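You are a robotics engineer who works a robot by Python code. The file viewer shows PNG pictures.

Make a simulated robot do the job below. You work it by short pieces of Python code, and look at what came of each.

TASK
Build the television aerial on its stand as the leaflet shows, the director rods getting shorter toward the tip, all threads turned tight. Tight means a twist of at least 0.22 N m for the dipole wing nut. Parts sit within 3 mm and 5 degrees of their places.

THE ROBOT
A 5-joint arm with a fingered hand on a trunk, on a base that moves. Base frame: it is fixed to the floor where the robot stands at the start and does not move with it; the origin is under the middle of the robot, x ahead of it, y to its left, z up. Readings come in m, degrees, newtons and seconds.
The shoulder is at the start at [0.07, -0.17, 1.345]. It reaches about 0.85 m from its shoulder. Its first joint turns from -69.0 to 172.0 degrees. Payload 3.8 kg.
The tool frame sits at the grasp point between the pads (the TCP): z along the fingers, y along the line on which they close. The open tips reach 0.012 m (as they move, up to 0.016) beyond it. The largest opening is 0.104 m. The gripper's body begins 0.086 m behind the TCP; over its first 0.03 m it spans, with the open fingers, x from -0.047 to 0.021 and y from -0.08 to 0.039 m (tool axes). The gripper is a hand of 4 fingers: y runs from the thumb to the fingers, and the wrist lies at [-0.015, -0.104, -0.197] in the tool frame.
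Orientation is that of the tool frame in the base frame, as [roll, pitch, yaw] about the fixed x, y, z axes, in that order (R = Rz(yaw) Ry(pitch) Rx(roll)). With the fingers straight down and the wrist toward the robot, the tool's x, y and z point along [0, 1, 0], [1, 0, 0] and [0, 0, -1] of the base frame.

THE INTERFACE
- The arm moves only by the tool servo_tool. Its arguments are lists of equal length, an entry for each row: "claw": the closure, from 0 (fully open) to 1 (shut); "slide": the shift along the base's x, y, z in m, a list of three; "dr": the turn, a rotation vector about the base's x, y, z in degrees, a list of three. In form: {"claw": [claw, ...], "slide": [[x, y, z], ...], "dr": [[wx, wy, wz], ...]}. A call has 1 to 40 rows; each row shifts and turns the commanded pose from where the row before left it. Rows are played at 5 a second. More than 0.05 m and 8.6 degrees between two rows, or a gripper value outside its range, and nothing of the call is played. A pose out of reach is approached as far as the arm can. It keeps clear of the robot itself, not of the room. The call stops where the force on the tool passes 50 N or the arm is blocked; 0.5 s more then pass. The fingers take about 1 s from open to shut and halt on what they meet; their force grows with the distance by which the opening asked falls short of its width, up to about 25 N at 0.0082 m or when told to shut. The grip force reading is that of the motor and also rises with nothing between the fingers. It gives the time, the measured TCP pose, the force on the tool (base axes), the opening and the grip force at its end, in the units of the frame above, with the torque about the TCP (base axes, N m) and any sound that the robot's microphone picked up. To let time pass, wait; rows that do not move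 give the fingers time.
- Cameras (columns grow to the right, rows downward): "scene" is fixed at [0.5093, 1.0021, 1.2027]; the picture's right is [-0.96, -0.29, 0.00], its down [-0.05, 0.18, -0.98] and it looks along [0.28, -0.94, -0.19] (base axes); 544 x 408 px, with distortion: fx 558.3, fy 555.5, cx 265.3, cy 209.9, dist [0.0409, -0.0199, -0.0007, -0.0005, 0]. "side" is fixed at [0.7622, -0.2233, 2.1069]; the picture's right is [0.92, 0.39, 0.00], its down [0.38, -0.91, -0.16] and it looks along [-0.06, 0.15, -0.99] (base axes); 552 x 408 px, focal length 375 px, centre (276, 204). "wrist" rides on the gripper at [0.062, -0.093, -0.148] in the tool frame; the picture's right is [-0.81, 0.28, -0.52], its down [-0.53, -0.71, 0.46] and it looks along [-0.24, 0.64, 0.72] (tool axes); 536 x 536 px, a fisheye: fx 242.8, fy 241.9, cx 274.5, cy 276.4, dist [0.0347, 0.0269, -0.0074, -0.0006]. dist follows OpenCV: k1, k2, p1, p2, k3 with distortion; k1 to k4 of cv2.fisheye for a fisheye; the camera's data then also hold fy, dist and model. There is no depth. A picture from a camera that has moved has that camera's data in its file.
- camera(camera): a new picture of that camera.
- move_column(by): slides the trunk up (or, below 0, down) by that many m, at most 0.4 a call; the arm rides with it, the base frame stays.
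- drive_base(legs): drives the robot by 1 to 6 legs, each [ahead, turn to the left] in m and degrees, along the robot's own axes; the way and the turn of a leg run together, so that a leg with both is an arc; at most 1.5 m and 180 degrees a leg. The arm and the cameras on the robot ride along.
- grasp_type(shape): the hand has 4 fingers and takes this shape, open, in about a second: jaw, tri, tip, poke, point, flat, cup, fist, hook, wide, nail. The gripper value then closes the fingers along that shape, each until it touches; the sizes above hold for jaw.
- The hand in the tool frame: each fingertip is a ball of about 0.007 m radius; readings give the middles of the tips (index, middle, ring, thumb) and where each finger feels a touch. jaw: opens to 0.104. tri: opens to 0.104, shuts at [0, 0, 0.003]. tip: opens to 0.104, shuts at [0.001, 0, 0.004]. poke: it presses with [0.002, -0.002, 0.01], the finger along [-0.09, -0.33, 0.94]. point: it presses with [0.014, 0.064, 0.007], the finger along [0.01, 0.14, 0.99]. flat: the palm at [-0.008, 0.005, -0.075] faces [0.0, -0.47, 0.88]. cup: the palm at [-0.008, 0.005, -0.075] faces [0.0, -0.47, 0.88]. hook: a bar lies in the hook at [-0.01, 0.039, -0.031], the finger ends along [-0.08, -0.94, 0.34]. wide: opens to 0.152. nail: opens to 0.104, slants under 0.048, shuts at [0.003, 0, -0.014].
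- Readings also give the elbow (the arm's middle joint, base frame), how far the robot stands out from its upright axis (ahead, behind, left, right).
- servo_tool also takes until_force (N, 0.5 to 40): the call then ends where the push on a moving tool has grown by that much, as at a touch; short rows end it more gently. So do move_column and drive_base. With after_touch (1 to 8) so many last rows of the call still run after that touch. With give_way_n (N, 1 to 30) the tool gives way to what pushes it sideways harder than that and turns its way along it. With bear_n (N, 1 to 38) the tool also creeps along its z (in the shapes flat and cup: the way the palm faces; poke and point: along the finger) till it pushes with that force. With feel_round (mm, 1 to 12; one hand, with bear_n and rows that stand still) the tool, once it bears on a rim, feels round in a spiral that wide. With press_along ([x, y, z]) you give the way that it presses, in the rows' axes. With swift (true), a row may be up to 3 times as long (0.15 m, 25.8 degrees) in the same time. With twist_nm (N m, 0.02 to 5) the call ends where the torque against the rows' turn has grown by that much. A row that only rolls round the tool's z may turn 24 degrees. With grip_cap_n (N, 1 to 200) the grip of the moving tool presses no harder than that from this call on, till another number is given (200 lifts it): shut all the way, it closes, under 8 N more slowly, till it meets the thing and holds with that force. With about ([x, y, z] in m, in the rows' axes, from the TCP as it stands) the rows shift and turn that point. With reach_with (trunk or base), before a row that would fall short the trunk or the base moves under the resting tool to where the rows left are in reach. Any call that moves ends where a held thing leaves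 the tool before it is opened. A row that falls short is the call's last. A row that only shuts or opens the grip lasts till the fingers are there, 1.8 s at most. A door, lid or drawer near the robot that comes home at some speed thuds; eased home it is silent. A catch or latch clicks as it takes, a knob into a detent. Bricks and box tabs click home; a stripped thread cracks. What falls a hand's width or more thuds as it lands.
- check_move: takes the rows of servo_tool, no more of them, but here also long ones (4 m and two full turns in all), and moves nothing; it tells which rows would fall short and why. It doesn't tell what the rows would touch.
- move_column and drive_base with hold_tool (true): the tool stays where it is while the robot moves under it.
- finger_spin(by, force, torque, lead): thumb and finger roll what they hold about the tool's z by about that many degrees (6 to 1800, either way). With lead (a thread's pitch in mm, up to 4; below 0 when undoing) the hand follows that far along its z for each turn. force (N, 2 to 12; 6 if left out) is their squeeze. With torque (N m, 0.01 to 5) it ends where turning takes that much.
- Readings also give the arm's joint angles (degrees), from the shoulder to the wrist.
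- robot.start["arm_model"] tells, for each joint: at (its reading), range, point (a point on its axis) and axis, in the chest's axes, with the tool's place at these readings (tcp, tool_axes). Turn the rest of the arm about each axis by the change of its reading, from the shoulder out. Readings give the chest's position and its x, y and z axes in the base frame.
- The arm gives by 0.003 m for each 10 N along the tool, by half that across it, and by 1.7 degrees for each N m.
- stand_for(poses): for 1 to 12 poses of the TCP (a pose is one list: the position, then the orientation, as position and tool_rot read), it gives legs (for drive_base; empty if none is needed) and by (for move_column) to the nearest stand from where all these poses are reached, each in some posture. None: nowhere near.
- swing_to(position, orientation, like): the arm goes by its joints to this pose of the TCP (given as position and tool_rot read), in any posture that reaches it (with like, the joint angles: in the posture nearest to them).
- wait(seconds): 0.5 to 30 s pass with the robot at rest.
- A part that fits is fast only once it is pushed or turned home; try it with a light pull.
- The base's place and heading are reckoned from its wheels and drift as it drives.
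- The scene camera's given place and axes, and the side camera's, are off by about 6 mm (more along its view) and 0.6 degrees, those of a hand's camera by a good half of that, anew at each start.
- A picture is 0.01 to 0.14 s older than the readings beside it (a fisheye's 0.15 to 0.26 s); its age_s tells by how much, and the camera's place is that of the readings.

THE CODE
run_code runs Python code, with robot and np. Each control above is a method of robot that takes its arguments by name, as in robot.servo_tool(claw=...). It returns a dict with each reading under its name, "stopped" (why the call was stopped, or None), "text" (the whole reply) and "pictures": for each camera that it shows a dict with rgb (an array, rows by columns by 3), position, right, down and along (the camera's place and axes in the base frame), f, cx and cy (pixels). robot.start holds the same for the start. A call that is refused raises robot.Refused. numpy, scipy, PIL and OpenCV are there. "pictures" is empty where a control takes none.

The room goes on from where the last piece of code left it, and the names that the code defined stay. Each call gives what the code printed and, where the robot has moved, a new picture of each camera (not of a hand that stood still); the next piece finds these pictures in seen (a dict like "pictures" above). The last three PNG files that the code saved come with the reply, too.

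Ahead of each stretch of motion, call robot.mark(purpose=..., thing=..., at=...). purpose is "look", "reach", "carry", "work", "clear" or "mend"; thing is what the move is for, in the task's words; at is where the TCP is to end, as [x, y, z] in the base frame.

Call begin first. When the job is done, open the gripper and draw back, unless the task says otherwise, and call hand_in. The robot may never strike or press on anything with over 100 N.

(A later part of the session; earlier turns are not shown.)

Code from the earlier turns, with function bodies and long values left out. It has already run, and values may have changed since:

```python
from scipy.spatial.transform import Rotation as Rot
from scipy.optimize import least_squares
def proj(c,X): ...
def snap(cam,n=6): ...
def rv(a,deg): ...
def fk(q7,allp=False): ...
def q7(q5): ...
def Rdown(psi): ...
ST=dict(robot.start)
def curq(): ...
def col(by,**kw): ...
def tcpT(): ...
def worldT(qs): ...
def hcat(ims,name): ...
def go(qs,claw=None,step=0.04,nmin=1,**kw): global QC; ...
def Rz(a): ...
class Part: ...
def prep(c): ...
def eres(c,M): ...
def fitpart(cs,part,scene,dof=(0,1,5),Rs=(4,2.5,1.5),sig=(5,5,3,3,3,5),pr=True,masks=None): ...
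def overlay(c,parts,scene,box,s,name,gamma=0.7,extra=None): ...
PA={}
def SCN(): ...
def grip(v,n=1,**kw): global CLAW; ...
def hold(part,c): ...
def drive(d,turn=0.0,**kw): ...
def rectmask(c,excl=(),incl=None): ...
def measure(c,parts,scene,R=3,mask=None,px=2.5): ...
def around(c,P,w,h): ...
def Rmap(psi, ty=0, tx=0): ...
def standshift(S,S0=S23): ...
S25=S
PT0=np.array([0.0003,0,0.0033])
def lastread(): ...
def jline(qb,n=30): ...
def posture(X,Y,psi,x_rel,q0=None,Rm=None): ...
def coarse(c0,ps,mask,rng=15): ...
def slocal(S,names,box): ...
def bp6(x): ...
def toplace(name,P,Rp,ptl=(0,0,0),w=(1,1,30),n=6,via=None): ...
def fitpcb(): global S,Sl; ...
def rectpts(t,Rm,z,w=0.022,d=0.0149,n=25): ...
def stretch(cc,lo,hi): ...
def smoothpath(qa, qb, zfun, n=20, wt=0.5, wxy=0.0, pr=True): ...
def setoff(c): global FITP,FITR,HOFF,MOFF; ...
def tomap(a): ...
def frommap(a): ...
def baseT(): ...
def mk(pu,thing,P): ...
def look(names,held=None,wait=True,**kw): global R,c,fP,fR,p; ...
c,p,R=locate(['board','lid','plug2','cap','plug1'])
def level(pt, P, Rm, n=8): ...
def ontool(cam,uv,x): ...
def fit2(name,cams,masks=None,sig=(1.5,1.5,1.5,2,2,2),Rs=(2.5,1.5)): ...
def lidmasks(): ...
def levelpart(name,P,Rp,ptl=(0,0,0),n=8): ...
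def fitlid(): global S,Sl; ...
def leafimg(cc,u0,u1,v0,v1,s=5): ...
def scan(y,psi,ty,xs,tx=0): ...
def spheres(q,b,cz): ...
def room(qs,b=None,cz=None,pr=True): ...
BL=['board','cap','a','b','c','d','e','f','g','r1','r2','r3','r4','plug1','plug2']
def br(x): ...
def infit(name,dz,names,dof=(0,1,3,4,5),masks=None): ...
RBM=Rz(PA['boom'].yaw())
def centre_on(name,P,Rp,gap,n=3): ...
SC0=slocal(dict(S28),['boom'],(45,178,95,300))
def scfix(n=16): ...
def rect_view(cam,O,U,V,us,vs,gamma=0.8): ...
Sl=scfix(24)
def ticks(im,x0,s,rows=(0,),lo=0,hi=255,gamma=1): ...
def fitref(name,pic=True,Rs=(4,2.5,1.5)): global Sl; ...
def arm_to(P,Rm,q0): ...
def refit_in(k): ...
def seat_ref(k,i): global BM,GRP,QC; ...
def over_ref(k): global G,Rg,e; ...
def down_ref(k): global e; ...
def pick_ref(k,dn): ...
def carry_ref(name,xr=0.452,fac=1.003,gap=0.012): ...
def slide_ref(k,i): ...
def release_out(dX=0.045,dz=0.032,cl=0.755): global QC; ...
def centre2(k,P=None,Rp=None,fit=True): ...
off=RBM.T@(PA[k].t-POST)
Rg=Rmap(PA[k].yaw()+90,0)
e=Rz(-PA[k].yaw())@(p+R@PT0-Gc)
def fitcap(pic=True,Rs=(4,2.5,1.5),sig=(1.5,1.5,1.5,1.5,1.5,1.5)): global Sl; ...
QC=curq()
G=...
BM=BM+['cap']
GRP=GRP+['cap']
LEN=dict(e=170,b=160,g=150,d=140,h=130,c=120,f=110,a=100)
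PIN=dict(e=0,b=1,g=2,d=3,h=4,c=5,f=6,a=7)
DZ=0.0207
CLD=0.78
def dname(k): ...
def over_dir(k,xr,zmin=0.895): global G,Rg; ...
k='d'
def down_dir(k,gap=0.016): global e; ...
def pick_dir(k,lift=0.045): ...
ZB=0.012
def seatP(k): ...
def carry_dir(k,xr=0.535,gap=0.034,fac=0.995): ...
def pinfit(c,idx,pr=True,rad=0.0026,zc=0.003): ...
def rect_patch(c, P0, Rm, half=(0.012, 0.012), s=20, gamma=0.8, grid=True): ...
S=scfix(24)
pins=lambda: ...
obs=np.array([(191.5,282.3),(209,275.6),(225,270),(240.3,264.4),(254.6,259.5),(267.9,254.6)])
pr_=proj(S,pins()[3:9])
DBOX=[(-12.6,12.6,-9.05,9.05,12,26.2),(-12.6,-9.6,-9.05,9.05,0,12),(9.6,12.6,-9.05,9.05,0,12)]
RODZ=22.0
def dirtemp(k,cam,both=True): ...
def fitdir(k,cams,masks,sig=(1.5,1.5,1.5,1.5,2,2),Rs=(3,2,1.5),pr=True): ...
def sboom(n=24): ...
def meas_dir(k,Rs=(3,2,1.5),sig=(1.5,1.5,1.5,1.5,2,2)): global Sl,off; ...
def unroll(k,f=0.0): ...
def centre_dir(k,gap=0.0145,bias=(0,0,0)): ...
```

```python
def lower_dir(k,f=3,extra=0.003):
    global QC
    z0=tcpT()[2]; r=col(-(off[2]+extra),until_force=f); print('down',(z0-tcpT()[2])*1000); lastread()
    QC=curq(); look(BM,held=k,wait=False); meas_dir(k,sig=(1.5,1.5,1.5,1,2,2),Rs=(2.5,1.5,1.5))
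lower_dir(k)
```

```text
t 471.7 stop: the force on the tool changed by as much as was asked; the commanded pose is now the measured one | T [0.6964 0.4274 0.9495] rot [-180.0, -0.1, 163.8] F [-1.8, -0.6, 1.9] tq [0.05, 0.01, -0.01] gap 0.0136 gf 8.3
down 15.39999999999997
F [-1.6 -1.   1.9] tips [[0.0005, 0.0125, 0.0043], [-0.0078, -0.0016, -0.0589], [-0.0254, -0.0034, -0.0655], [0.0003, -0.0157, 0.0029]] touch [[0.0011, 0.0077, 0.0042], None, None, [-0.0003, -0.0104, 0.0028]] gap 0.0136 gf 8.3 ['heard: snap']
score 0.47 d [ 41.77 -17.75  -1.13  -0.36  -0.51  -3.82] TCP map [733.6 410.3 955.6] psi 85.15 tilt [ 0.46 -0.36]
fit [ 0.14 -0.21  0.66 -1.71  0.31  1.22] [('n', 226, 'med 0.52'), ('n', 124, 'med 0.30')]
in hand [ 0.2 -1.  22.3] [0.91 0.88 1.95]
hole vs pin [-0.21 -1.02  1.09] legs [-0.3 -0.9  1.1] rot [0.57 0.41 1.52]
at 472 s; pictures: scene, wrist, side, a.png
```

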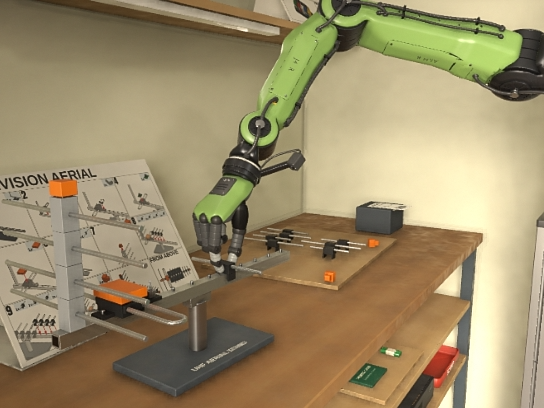

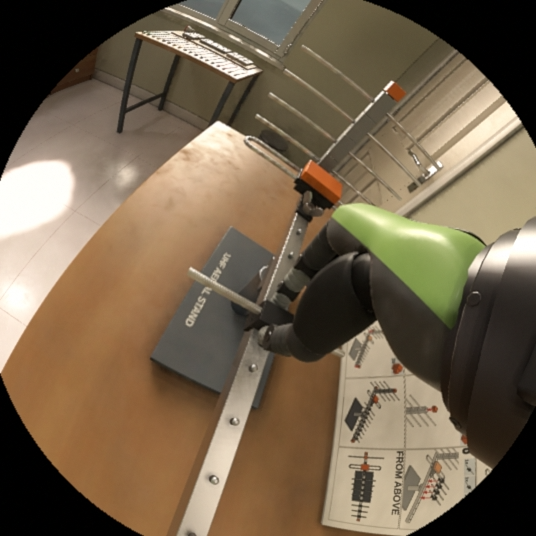

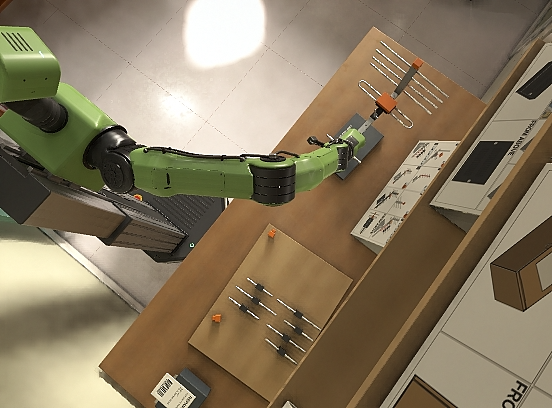

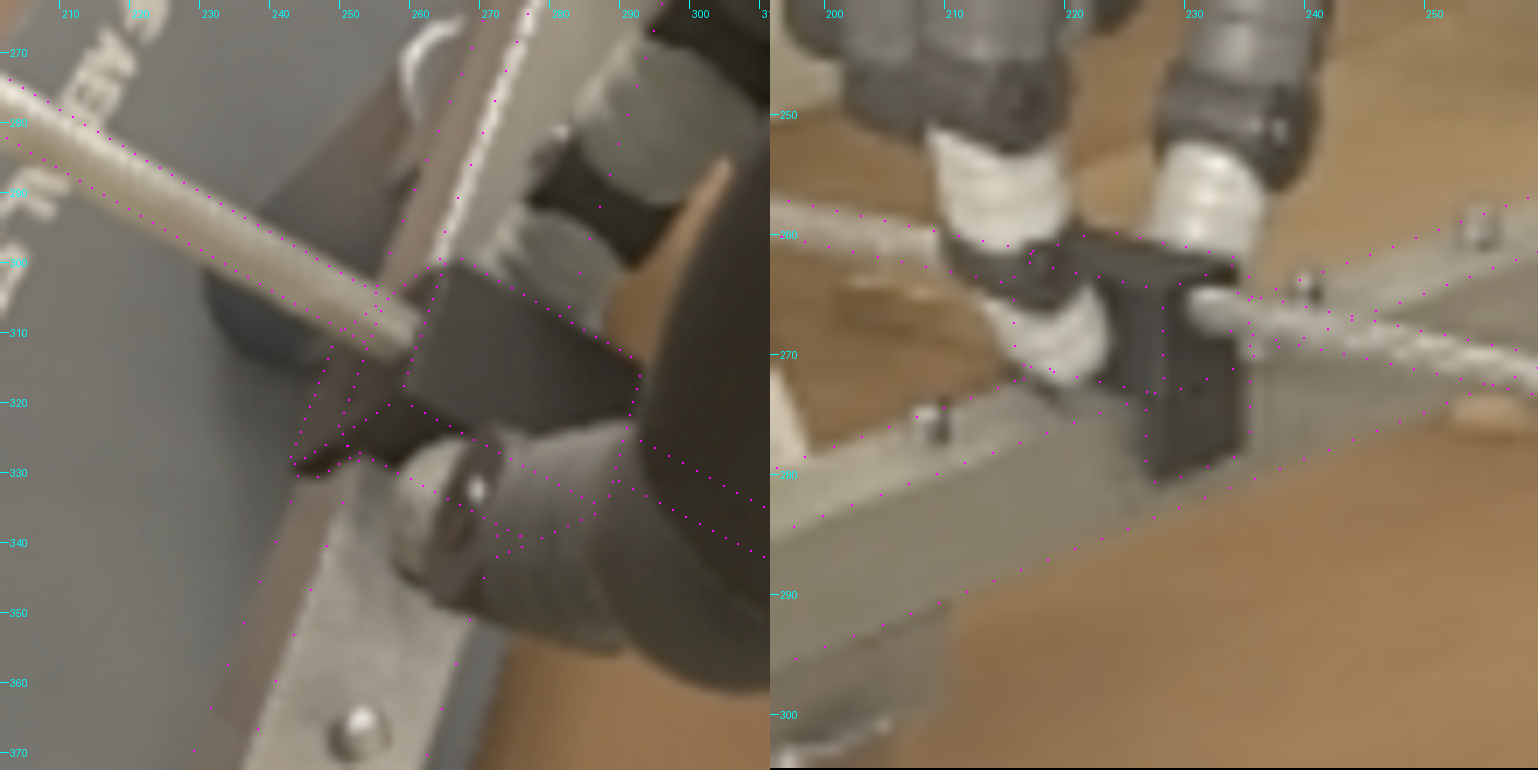

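```python
def done_dir(k,up=0.03):
    global BM,GRP
    P_=PA[k]; P_.t=seatP(k)+[0,0,0.0005]; P_.R=RBM.copy(); P_.inhand=None
    P_.boxes=[np.array(b,float)*1e-3 for b in DBOX]; P_.rods=[]
    mk('clear',dname(k),p+[0,0,up]); grip(0.80,1,grip_cap_n=8); col(up); GRP=GRP+[k]
    standshift(scfix(8),S25)
def safe_path(qs,zb=0.972):
    M_=np.array([tomap(w) for w in worldT(qs)]); near=(M_[:,1]>0.18)&(M_[:,0]<0.86)
    return (not near.any()) or M_[near,2].min()>zb
def over_dir(k,xr,zmin=0.895):
    global G,Rg
    G=PA[k].w([0,0,DZ]); Rg=Rmap(PA[k].yaw()+90,0); mk('reach',dname(k),G)
    q0=[-54,70,30,60,68] if G[0]>0.9 else [-55,55,52,41,51]
    q,z,d,xy=posture(G[0],G[1],0,xr,q0=q0,Rm=Rg); assert baseT()[1]+d>-0.30
    if abs(d)>0.02: drive(d*0.99)
    q,z,xy=arm_to(G,Rg,q0); qs=jline(q,20); Wq=worldT(qs)
    if Wq[:,2].min()<Wq[-1,2]-0.003 or not safe_path(qs):
        z0=fk(q7(QC))[0][2]; qs=smoothpath(QC,q,lambda t:(min(z0,z0+(z-z0)*max(0,t-0.3)/0.7) if z<z0 else z0)-0.001,pr=False); Wq=worldT(qs)
    m=room(qs); print(np.round(q),np.round(Wq[::4],3).tolist())
    assert m['shelf']>0.025 and m['leaf']>0.04 and Wq[:,2].min()>zmin-0.005 and safe_path(qs)
    r=go(qs,claw=CLD,step=0.035); assert r['stopped'] is None
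    look([n for n in BL if n!=k]); fitpart([c],PA[k],SCN(),sig=(3,3,1,1,1,3),Rs=(4,2.5,1.5))
    G=PA[k].w([0,0,DZ]); Rg=Rmap(PA[k].yaw()+90,0)
    print('err',np.round((p+R@PT0-G)*1000,1)); lastread(); overlay(c,[PA[n] for n in BL],SCN(),around(c,G,200,200),4,'a.png')
def up_for(k,xr):
    G=PA[k].w([0,0,DZ]); q0=[-54,70,30,60,68] if G[0]>0.9 else [-55,55,52,41,51]
    q,z,d,xy=posture(G[0],G[1],0,xr,q0=q0,Rm=Rmap(PA[k].yaw()+90,0))
    return min(max(0.03,G[2]+0.044-(ST['chest position'][2]+z+0.005)),ST['trunk travel left (down, up)'][1]-0.002)
done_dir('d',up_for('g',0.065)); k='g'; over_dir(k,0.065)
```

```text
t 472.8 stop: None | T [0.6971 0.4274 0.9507] rot [-180.0, -0.1, 163.8] F [-0.9, -0.6, 1.9] tq [-0.06, 0.03, 0.03] gap 0.0183 gf 0.0
tips [[0.0006, 0.0151, 0.0047], [-0.0078, -0.0016, -0.0589], [-0.0254, -0.0034, -0.0655], [-0.0009, -0.0193, 0.003]] touch [[0.0044, 0.0167, 0.0125], None, None, [0.0039, -0.0222, 0.0113]]
t 473.8 stop: None | T [0.6987 0.4285 0.978 ] rot [-179.7, 0.0, 163.8] F [0.2, 1.1, 1.0] tq [0.01, 0.02, -0.03] gap 0.0212 gf 0.1
shift px (post top, stand plate, boom tip, box) [[0.07, -0.0], [-0.07, 0.03], [0.09, 0.03], [0.25, 0.19]]
t 475.2 stop: None | T [0.7051 0.313  0.9779] rot [-179.8, -0.2, 164.0] F [0.4, 0.8, -0.5] tq [-0.01, -0.02, 0.03] gap 0.0202 gf 0.1
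base T [ 0.2385 -0.2522  1.3   ] heading 93.75
room {'shelf': 0.082, 'leaf': 0.077, 'wall': 0.292, 'back': 0.116}
[-54.  72.  16.  77.  68.] [[0.704, 0.314, 0.98], [0.796, 0.271, 0.975], [0.878, 0.198, 0.966], [0.938, 0.1, 0.952], [0.97, -0.017, 0.938], [0.969, -0.142, 0.925]]
centred by [ 0.7 -0.  -0.4]
t 479.5 stop: None | T [ 0.9684 -0.1445  0.9226] rot [180.0, 0.1, 173.0] F [-0.4, 0.3, 0.4] tq [-0.02, -0.01, 0.01] gap 0.0206 gf 0.0
score 0.55 d [ -1.1  -35.65  -1.43  -0.02  -0.14  -4.03] TCP map [ 962.5 -180.8  928.3] psi 93.98 tilt [ 0.28 -0.11]
fit [-3.51  0.07 -0.49] g t=[ 964.3 -174.8  835.8] rpy=[0.   0.   3.73] n 142 / 150 med 0.13 in 0.79
err [-2.1 -6.  68.5]
F [-0.1  0.2  0.2] tips [[-0.0004, 0.0179, 0.004], [-0.0086, -0.0044, -0.048], [-0.0253, -0.0065, -0.0559], [-0.0009, -0.0193, 0.003]] touch None gap 0.0206 gf 0.1 []
at 480 s; pictures: scene, wrist, side, a.png
```

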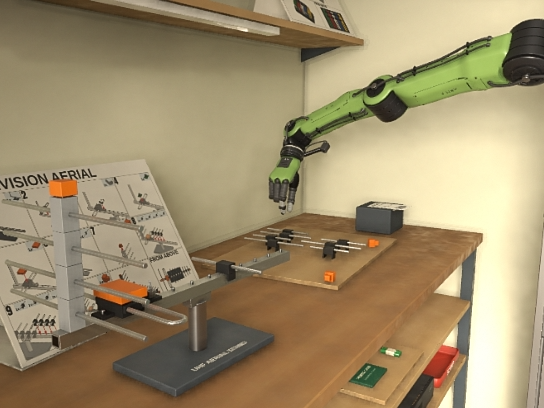

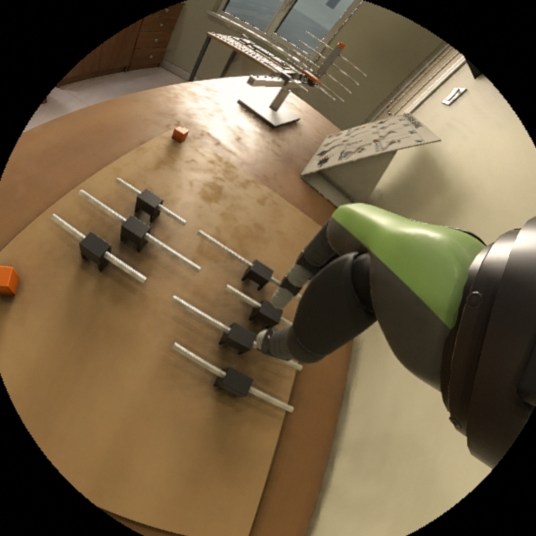

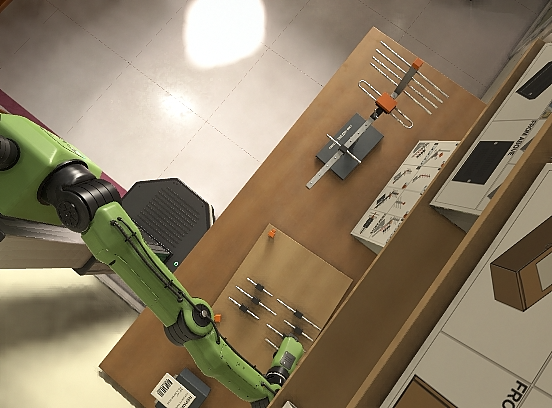

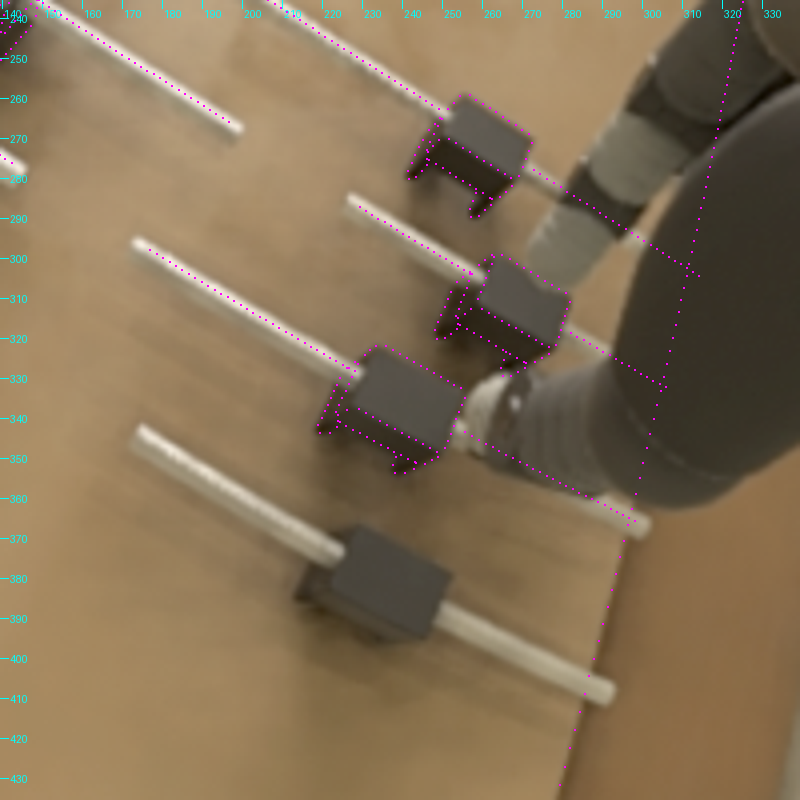

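```python
fitpart([c],PA['h'],SCN(),sig=(3,3,1,1,1,3),Rs=(4,2.5,1.5)); fitpart([c],PA['f'],SCN(),sig=(3,3,1,1,1,3),Rs=(3,2.5,1.5))
if 'h' not in BL: BL.append('h')
down_dir(k)
```

```text
fit [ 0.04 -2.48 -2.15] h t=[ 979.  -217.2  835.8] rpy=[0.   0.   0.79] n 116 / 131 med 0.11 in 0.88
fit [ 0.22  0.48 -0.45] f t=[ 980.9 -131.4  835.8] rpy=[0.   0.   3.79] n 125 / 141 med 0.14 in 0.74
t 480.7 stop: None | T [ 0.9704 -0.1389  0.9293] rot [179.7, -0.3, 172.5] F [0.6, -0.1, -0.2] tq [0.0, -0.01, -0.01] gap 0.0206 gf 0.1
t 482.0 stop: None | T [ 0.9704 -0.1387  0.872 ] rot [179.6, -0.1, 172.3] F [-0.1, -0.7, 0.0] tq [-0.03, -0.02, -0.02] gap 0.0206 gf 0.0
score 0.50 d [ -0.28 -34.8   -0.61   0.12  -0.07  -4.02] TCP map [ 965.2 -174.1  876.6] psi 93.50 tilt [-0.02  0.27]
err [ 0.7  0.6 16.8] dpsi -0.22
at 482 s; pictures: scene, wrist, side, a.png
```

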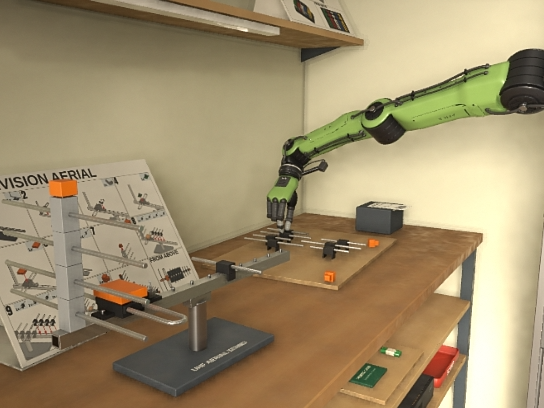

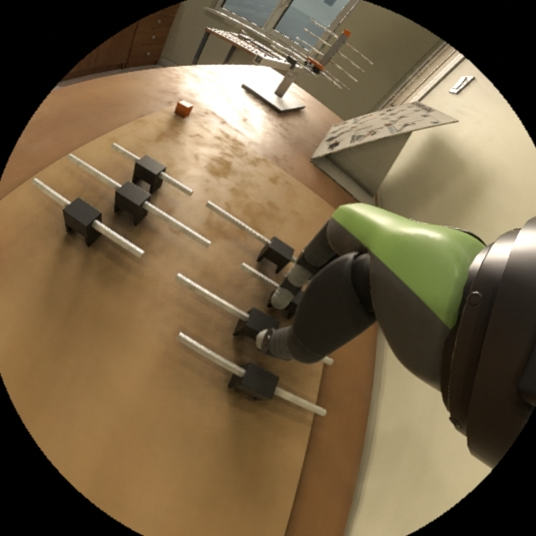

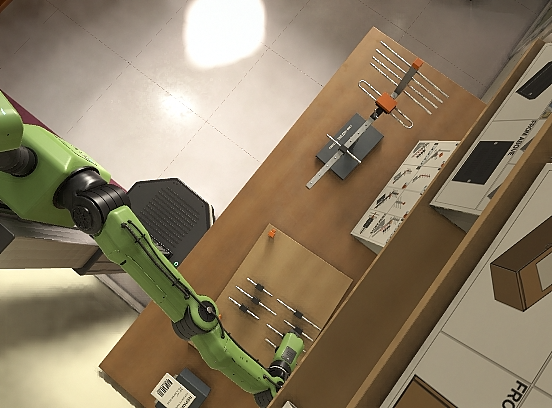

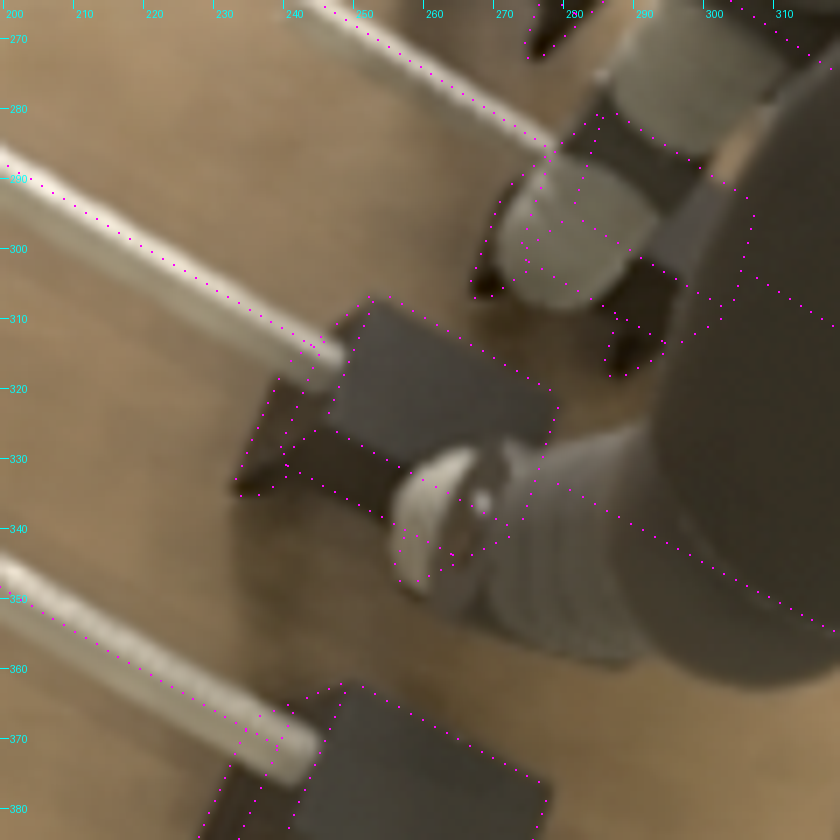

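```python
def pick_dir(k,lift=0.045):
    r=col(-(e[2]-0.0006),until_force=3); print(r['stopped'])
    grip(0.92,2,grip_cap_n=8); assert 0.011<ST['finger_gap']<0.0205
    mk('carry',dname(k),pins()[2+PIN[k]]+[0,0,0.008])
    col(min(lift,ST['trunk travel left (down, up)'][1]-0.002))
    BL.remove(k); PA[k].inhand=(np.array([0.0003,-0.0005,0.0238]),Rdown(90).T); look(BL,held=k); lastread()
    Ts=fitdir(k,[c],[rectmask(c,excl=[[(254,324),(290,320),(294,300),(345,290),(345,370),(254,360)]])],sig=(1.5,0.3,1,0.3,2,2),Rs=(3,2,1.5)); hold(PA[k],c)
    overlay(c,Ts,Ts,around(c,PA[k].t+[-0.01,0,0.015],160,120),6,'a.png')
pick_dir(k,1.312-(ST['chest position'][2]-e[2]))
```

```text
t 484.1 stop: None | T [ 0.9707 -0.1384  0.8541] rot [179.6, -0.2, 172.3] F [-0.1, -0.3, 0.8] tq [0.0, 0.0, 0.01] gap 0.0206 gf 0.0
None
t 485.4 stop: None | T [ 0.9704 -0.1383  0.8541] rot [179.6, -0.2, 172.3] F [0.3, 0.1, 0.2] tq [-0.03, 0.0, -0.02] gap 0.0151 gf 7.9
tips [[-0.0005, 0.014, 0.0037], [-0.0085, -0.0047, -0.0529], [-0.0246, -0.0074, -0.061], [0.0003, -0.0137, 0.0028]] touch [[-0.0002, 0.009, 0.0033], None, None, [0.0003, -0.0082, 0.0029]]
t 486.9 stop: None | T [ 0.9714 -0.1393  0.9385] rot [-180.0, -0.2, 172.6] F [-0.1, 0.5, 0.3] tq [0.01, 0.01, 0.03] gap 0.0151 gf 7.9
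score 0.55 d [ -0.57 -35.7   -0.42   0.09  -0.19  -4.02] TCP map [ 964.8 -174.8  945.4] psi 93.59 tilt [ 0.04 -0.05]
F [ 0.1 -0.4 -0.5] tips [[-0.0005, 0.014, 0.0037], [-0.008, -0.0034, -0.0581], [-0.025, -0.0037, -0.0665], [0.0003, -0.0137, 0.0028]] touch [[0.0002, 0.0087, 0.0042], None, None, [-0.0002, -0.0088, 0.0026]] gap 0.0151 gf 8.1 []
fit [-1.59  0.05  1.08 -0.05 -0.47 -0.02] [('n', 242, 'med 0.36')]
in hand [ 1.7 -0.4 22.7] [-0.08 -0.46 -0.02]
at 487 s; pictures: scene, wrist, side, a.png
```

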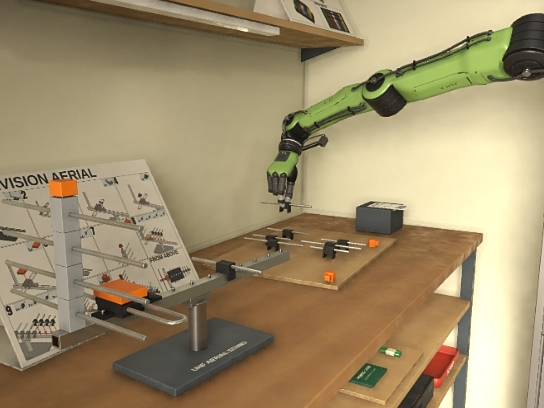

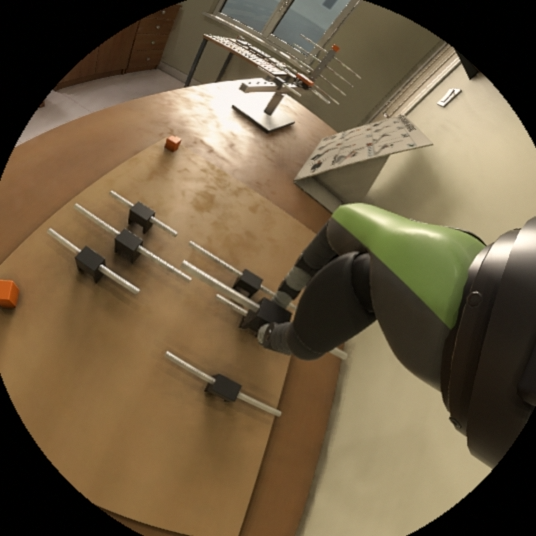

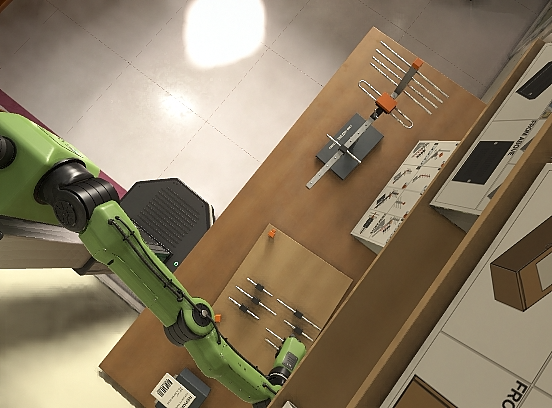

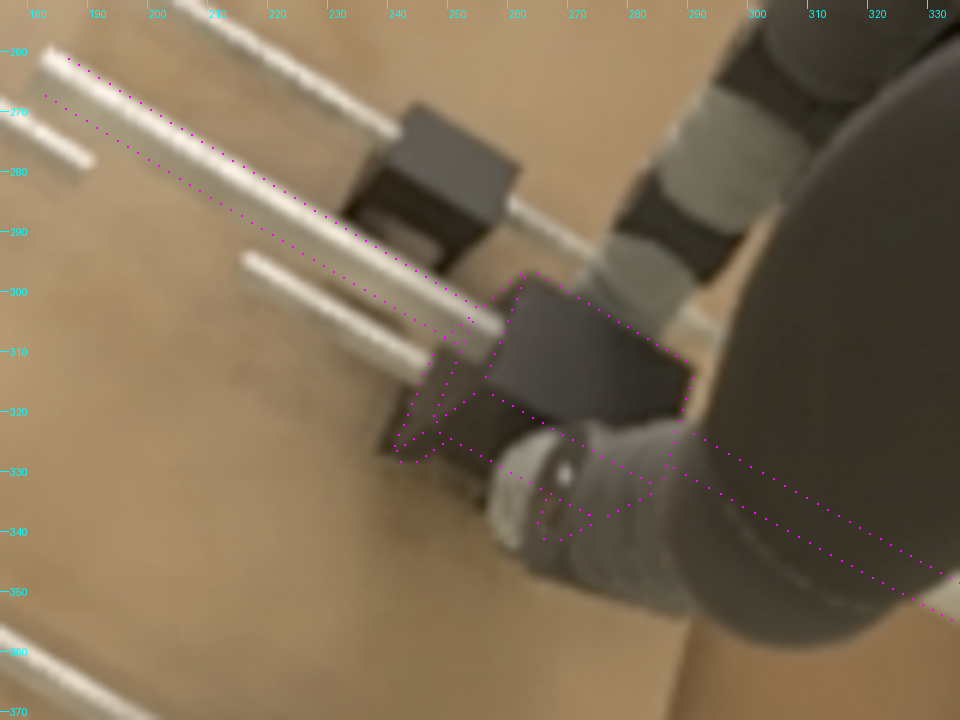

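```python
def held_ok(qs,k):
    M_=np.array([tomap(w) for w in worldT(qs)]); a=(M_[:,1]>0.2)&(M_[:,0]<0.78); b=(M_[:,1]>0.2)&(M_[:,0]<0.86)
    E=M_+[LEN[k]/2000,0,0]; lf=np.hypot(np.maximum(0.925+0.148*(E[:,2]-0.01-0.83)/0.257-E[:,0],0),np.maximum(0.224-E[:,1],0)).min()
    print('rod-leaflet',round(lf,3)); return lf>0.025 and (not a.any() or M_[a,2].min()>0.984) and (not b.any() or M_[b,2].min()>0.968)
def carry_dir(k,xr=0.535,gap=0.036,fac=0.995):
    PA[k].inhand=(PA[k].inhand[0],Rdown(90).T)
    h=PA[k].inhand; Rt=RBM@h[1].T; T=seatP(k)-Rt@h[0]
    q,z,d,xy=posture(T[0],T[1],0,xr,q0=[-54,120,80,6,124],Rm=Rt); qs=jline(q,20); W_=worldT(qs)
    z0=fk(q7(QC))[0][2]
    if W_[:,2].min()<W_[0,2]-0.003 or not held_ok(qs,k): qs=smoothpath(QC,q,lambda t:z0+(z-z0)*min(1,t/0.75)-0.002,pr=False); W_=worldT(qs)
    print(np.round(q),round(z,3),round(d,3),np.round(W_[::4],3).tolist()); m=room(qs); assert m['shelf']>0.025 and m['leaf']>0.04 and held_ok(qs,k)
    r=go(qs,step=0.035); assert r['stopped'] is None
    need=T[2]+gap-tomap(tcpT())[2]; print('need',round(need,3))
    if need>0.004: col(need)
    if abs(d)>0.012: drive(d*fac)
    if need<-0.015: col(need)
    look(BM,held=k); meas_dir(k,sig=(1.5,1.5,1.5,0.3,2,2))
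carry_dir(k)
```

```text
rod-leaflet 0.064
[-55. 123.  81.   6. 126.] -0.316 0.153 [[0.972, -0.138, 0.94], [0.972, -0.015, 0.953], [0.941, 0.1, 0.967], [0.881, 0.197, 0.98], [0.801, 0.269, 0.989], [0.71, 0.312, 0.993]]
room {'shelf': 0.072, 'leaf': 0.085, 'wall': 0.294, 'back': 0.119}
rod-leaflet 0.064
centred by [ 0.1  0.3 -0.3]
t 491.5 stop: None | T [0.7091 0.3118 0.992 ] rot [-180.0, 0.0, 164.5] F [-0.6, 0.2, 1.3] tq [-0.03, -0.01, -0.01] gap 0.0151 gf 7.9
need -0.008
t 493.3 stop: None | T [0.6969 0.4714 0.994 ] rot [-179.9, 0.0, 164.6] F [0.9, 0.4, -0.4] tq [0.03, -0.01, 0.0] gap 0.0147 gf 7.8
base T [ 0.2292 -0.0952  1.3099] heading 93.89
score 0.53 d [ 43.54 -18.82  -0.21  -0.17  -0.43  -3.87] TCP map [737.5 450.3 999.2] psi 85.80 tilt [ 0.43 -0.2 ]
fit [ 1.98  1.57 -1.65 -1.59  1.17  0.17] [('n', 195, 'med 0.42'), ('n', 151, 'med 0.25')]
in hand [ 0.2  0.7 24.4] [-1.66  1.05  0.17]
hole vs pin [ 0.6   3.45 42.58] legs [ 0.48  3.07 42.59] rot [-1.84  0.61  0.38]
at 494 s; pictures: scene, wrist, side, a.png
```

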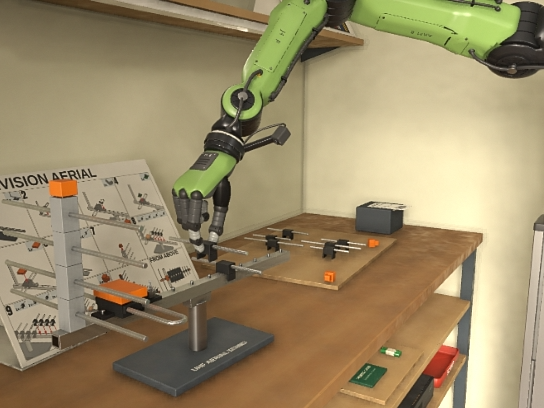

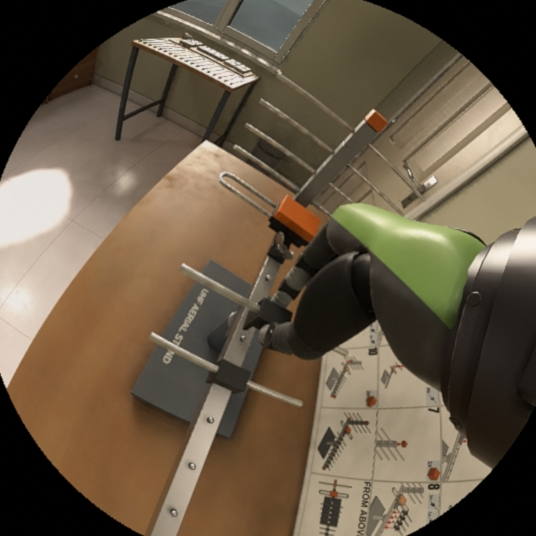

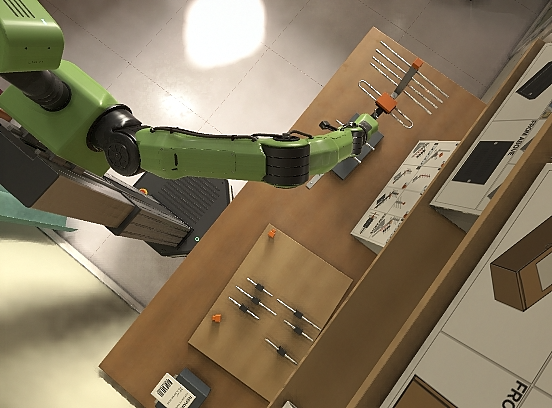

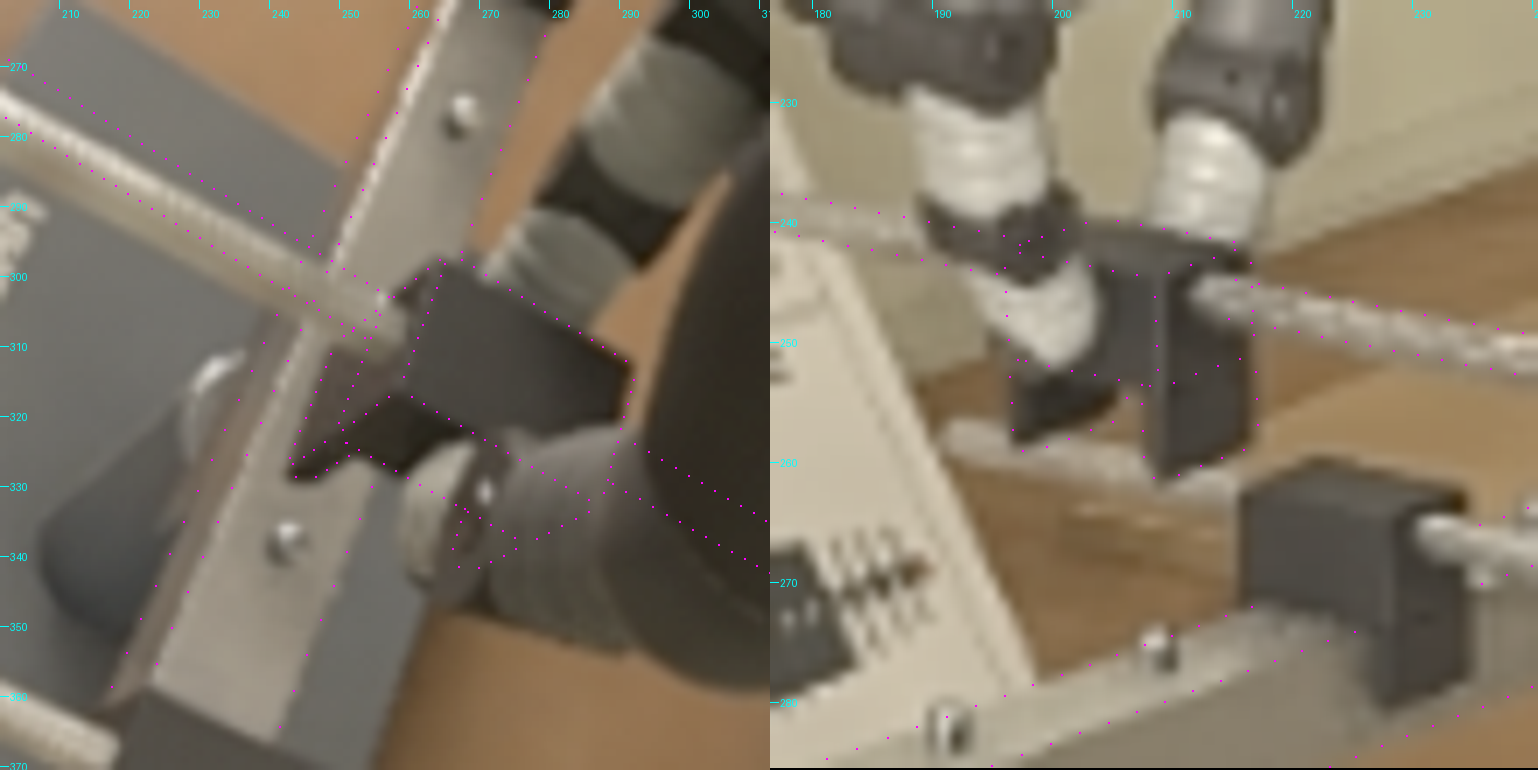

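```python
def dscore(Ts,cams,masks,k):
    oth=[q for q in SCN() if q is not PA[k]]; s=0
    for cm,T,m in zip(cams,Ts,masks):
        M=measure(cm,[T],oth+[T],1.2,m,px=1.2)
        for m_ in M:
            if len(m_['P']): r_=((proj(cm,T.w(m_['P']))-m_['uv'])*m_['n']).sum(1); s+=(m_['w']*np.exp(-r_**2/(2*0.5**2))).sum()
    return s
def meas_dir(k,Rs=(3,2,1.5),sig=(1.5,1.5,1.5,0.3,2,2),starts=((0,0),(3,0),(-3,0),(0,3),(0,-3))):
    global Sl,off
    Sl=sboom(); P_=PA[k]; tips=np.array(ST['fingertips']); ui,vi=proj(Sl,p+R@tips[0])[0]; ut,vt=proj(Sl,p+R@tips[3])[0]
    ms=rectmask(Sl,excl=[[(ui-12,vi-30),(ui+5.5,vi-30),(ui+5.5,vi+5.5),(ui-12,vi+5.5)],[(ut-6,vt-30),(ut+9,vt-30),(ut+9,vt-5),(ut-6,vt-5)]])
    mw=rectmask(c,excl=[[(254,324),(290,320),(294,300),(345,290),(345,370),(254,360)]])
    t0,R0=P_.t.copy(),P_.R.copy(); piv=np.array([0,0,0.0205]); best=None
    for yw,pt in starts:
        P_.R=Rz(yw)@rv([0,1,0],pt+1e-9)@R0; P_.t=t0+R0@piv-P_.R@piv
        Ts=fitdir(k,[c,Sl],[mw,ms],Rs=Rs,sig=sig,pr=False); s=dscore(Ts,[c,Sl],[mw,ms],k)
        if best is None or s>best[0]: best=(s,P_.t.copy(),P_.R.copy(),Ts)
    s,P_.t,P_.R,Ts=best; hold(P_,c)
    off=RBM.T@(P_.w([0,0,ZB])-seatP(k)-[0,0,ZB]); offl=RBM.T@(P_.t-seatP(k))
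    print('score %.0f'%s,'hole vs pin',np.round(off*1000,2),'legs',np.round(offl*1000,2),'rot',np.round(Rot.from_matrix(RBM.T@P_.R).as_euler('xyz',degrees=True),2))
    oth=[q for q in SCN() if q is not P_]
    hcat([overlay(c,[Ts[0],PA['boom']],oth+[Ts[0]],around(c,P_.t+[-0.016,0,0.012],130,110),7,None),overlay(Sl,[Ts[1],PA['boom']],oth+[Ts[1]],around(Sl,P_.t+[-0.012,0,0.008],72,64),12,None)],'a.png')
unroll(k); meas_dir(k); lastread()
```

```text
in hand [ 0.2  1.1 24.4] [0.17 1.05 0.17]
in hand [ 0.3  1.  24.4] [-0.51  0.12  2.72]
score 248 hole vs pin [ 0.37  3.45 42.54] legs [ 0.44  3.31 42.54] rot [-0.7  -0.31  2.94]
F [-0.2  0.1  0.1] tips [[-0.0005, 0.014, 0.0037], [-0.008, -0.0034, -0.0581], [-0.025, -0.0037, -0.0665], [-0.001, -0.0133, 0.0031]] touch [[-0.0001, 0.009, 0.0041], None, None, [-0.0009, -0.0074, 0.0027]] gap 0.0146 gf 7.7 []
at 494 s; pictures: a.png
```

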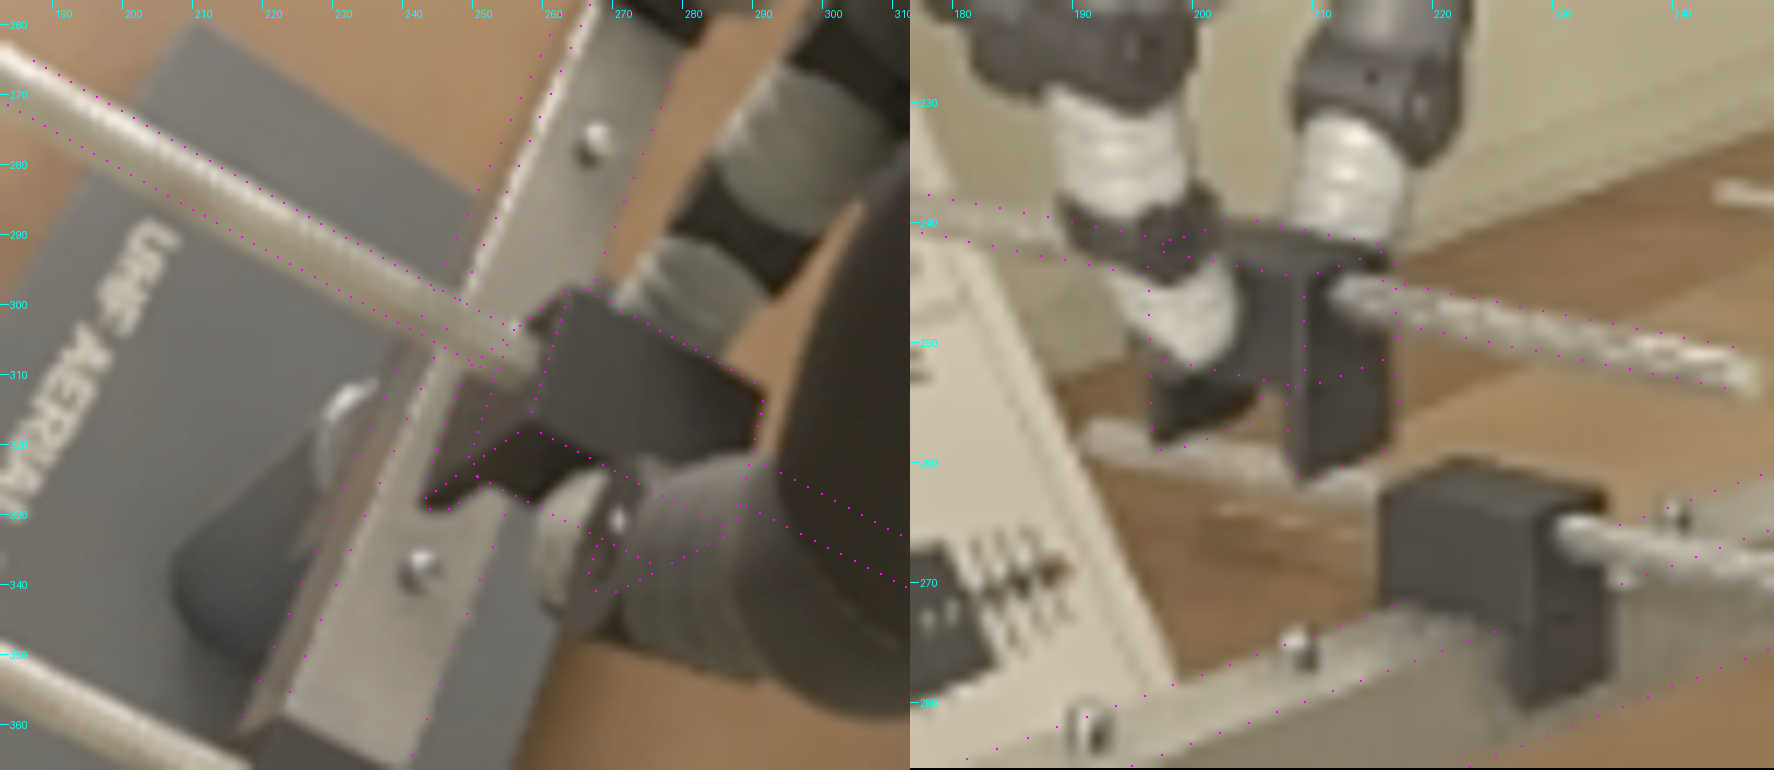

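```python
unroll(k); centre_dir(k,bias=(0,0,0))
```

```text
in hand [ 0.3  1.1 24.4] [0.19 0.12 2.72]
gap after 33.0 [-1.1  0.   1.1 -2.9  2.6]
t 494.6 stop: None | T [0.6974 0.467  0.9837] rot [179.8, -0.2, 161.9] F [-0.7, -0.2, -0.4] tq [0.0, -0.02, 0.02] gap 0.0146 gf 8.4
t 495.5 stop: None | T [0.6961 0.467  0.9655] rot [179.9, -0.1, 161.9] F [0.7, 0.4, -0.3] tq [-0.01, 0.02, 0.01] gap 0.0146 gf 7.8
score 0.51 d [ 45.1  -18.84  -2.52  -0.37  -0.46  -3.94] TCP map [736.9 448.  969.9] psi 82.91 tilt [ 0.36 -0.36]
in hand [ 0.6  0.8 23.6] [ 1.25 -1.03  3.68]
score 246 hole vs pin [-0.63  0.53 14.05] legs [-0.33  0.73 14.06] rot [ 0.91 -1.41  1.02]
at 496 s; pictures: scene, wrist, side, a.png
```

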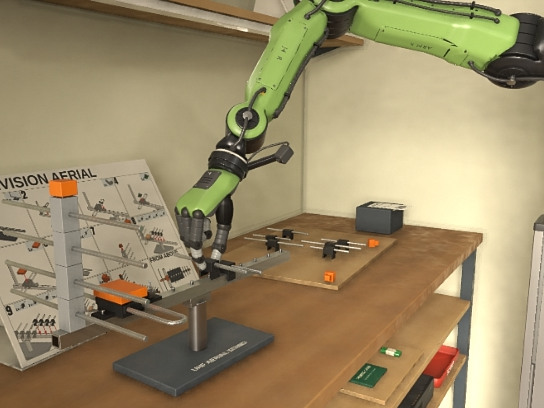

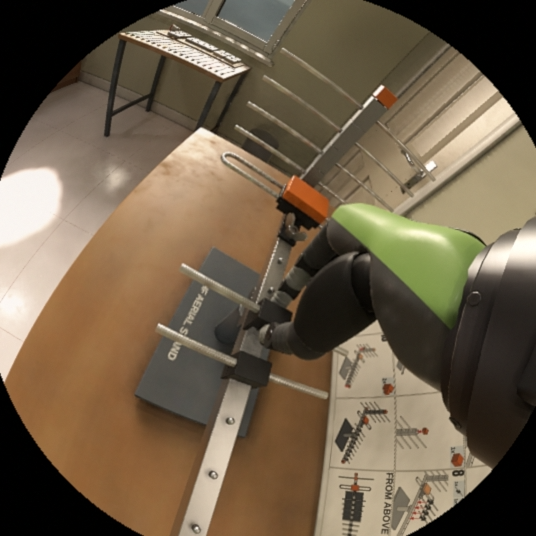

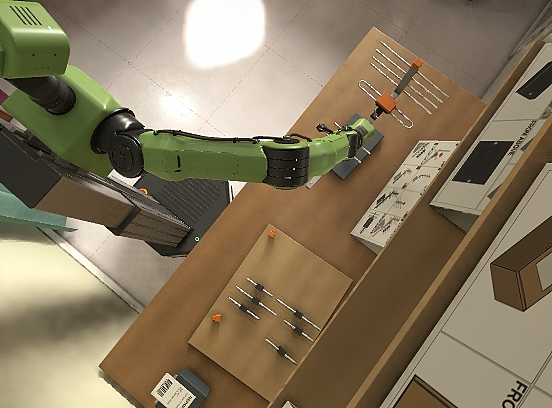

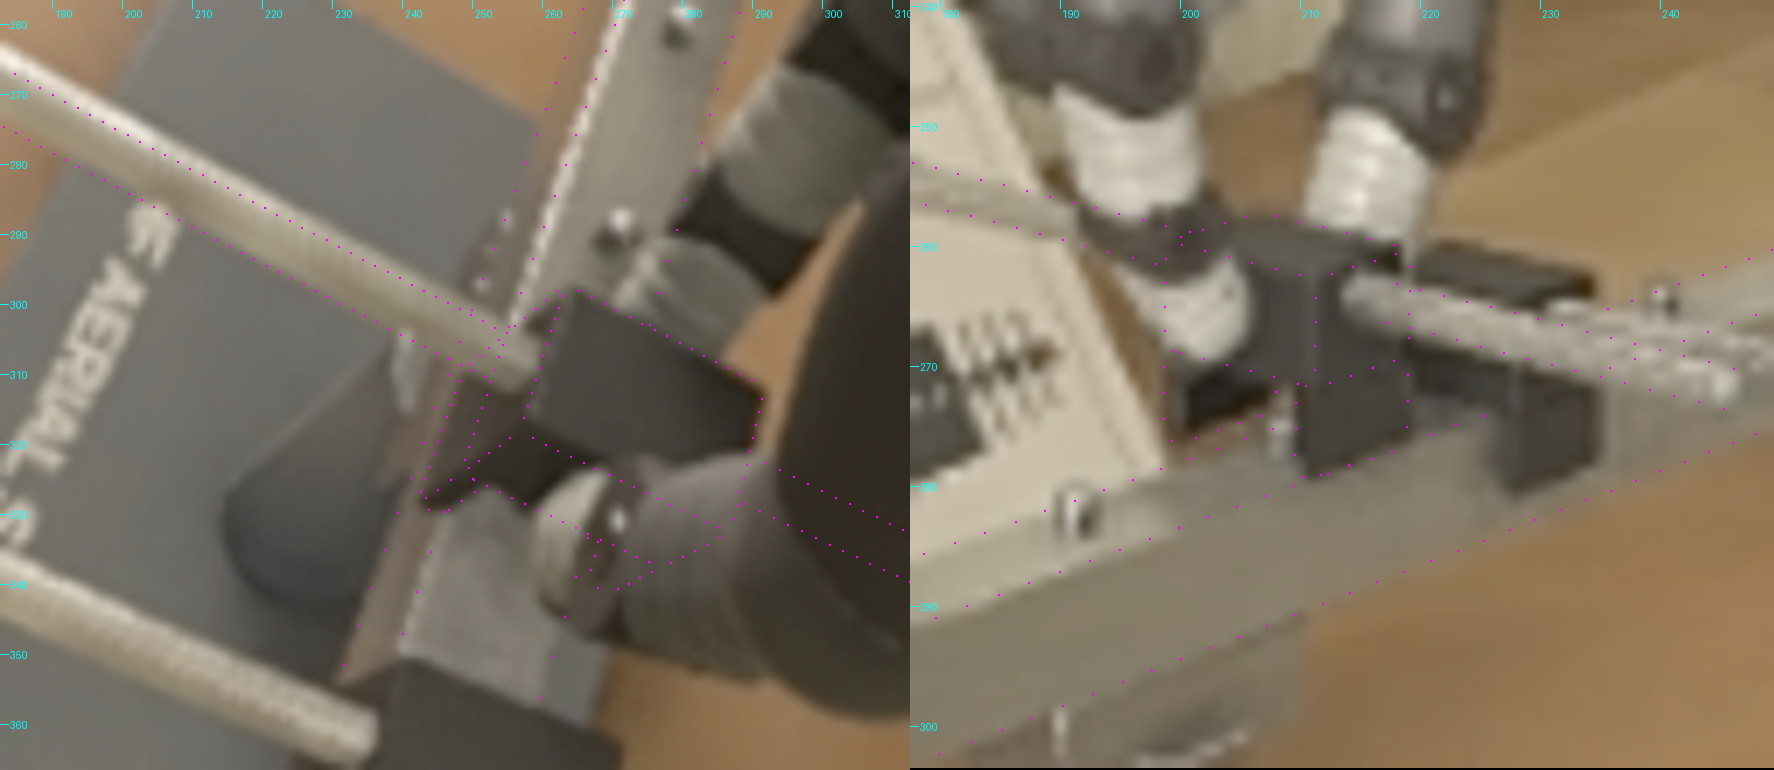

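```python
def lower_dir(k,f=4,extra=0.004):
    global QC,snapd
    z0=tcpT()[2]; r=col(-(off[2]+extra),until_force=f); print('down',(z0-tcpT()[2])*1000); lastread(); snapd='heard: snap' in r['text']
    QC=curq(); look(BM,held=k,wait=False); meas_dir(k,sig=(1.5,1.5,1.5,1,2,2),Rs=(2.5,1.5,1.5),starts=((0,0),(2,0),(-2,0)))
lower_dir(k)
```

```text
t 497.8 stop: the force on the tool changed by as much as was asked; the commanded pose is now the measured one | T [0.6977 0.4655 0.9501] rot [179.8, -0.2, 161.9] F [-0.7, -1.9, 2.2] tq [0.01, 0.0, 0.02] gap 0.0143 gf 8.2
down 15.100000000000001
F [-0.2 -2.   2.2] tips [[0.0014, 0.0134, 0.0043], [-0.008, -0.0034, -0.0581], [-0.025, -0.0037, -0.0665], [-0.0004, -0.0153, 0.0033]] touch [[0.0006, 0.009, 0.0035], None, None, [0.0003, -0.0089, 0.0032]] gap 0.0143 gf 8.2 ['heard: snap']
score 0.51 d [ 45.15 -18.52  -2.39  -0.4   -0.71  -4.1 ] TCP map [737.3 447.2 955.7] psi 82.82 tilt [ 0.53 -0.26]
in hand [ 1.1  1.1 22.4] [3.47 0.41 2.75]
score 234 hole vs pin [-0.3  -0.32  0.99] legs [-0.27  0.36  1.01] rot [ 3.25 -0.14 -0.01]
at 498 s; pictures: scene, wrist, side, a.png
```

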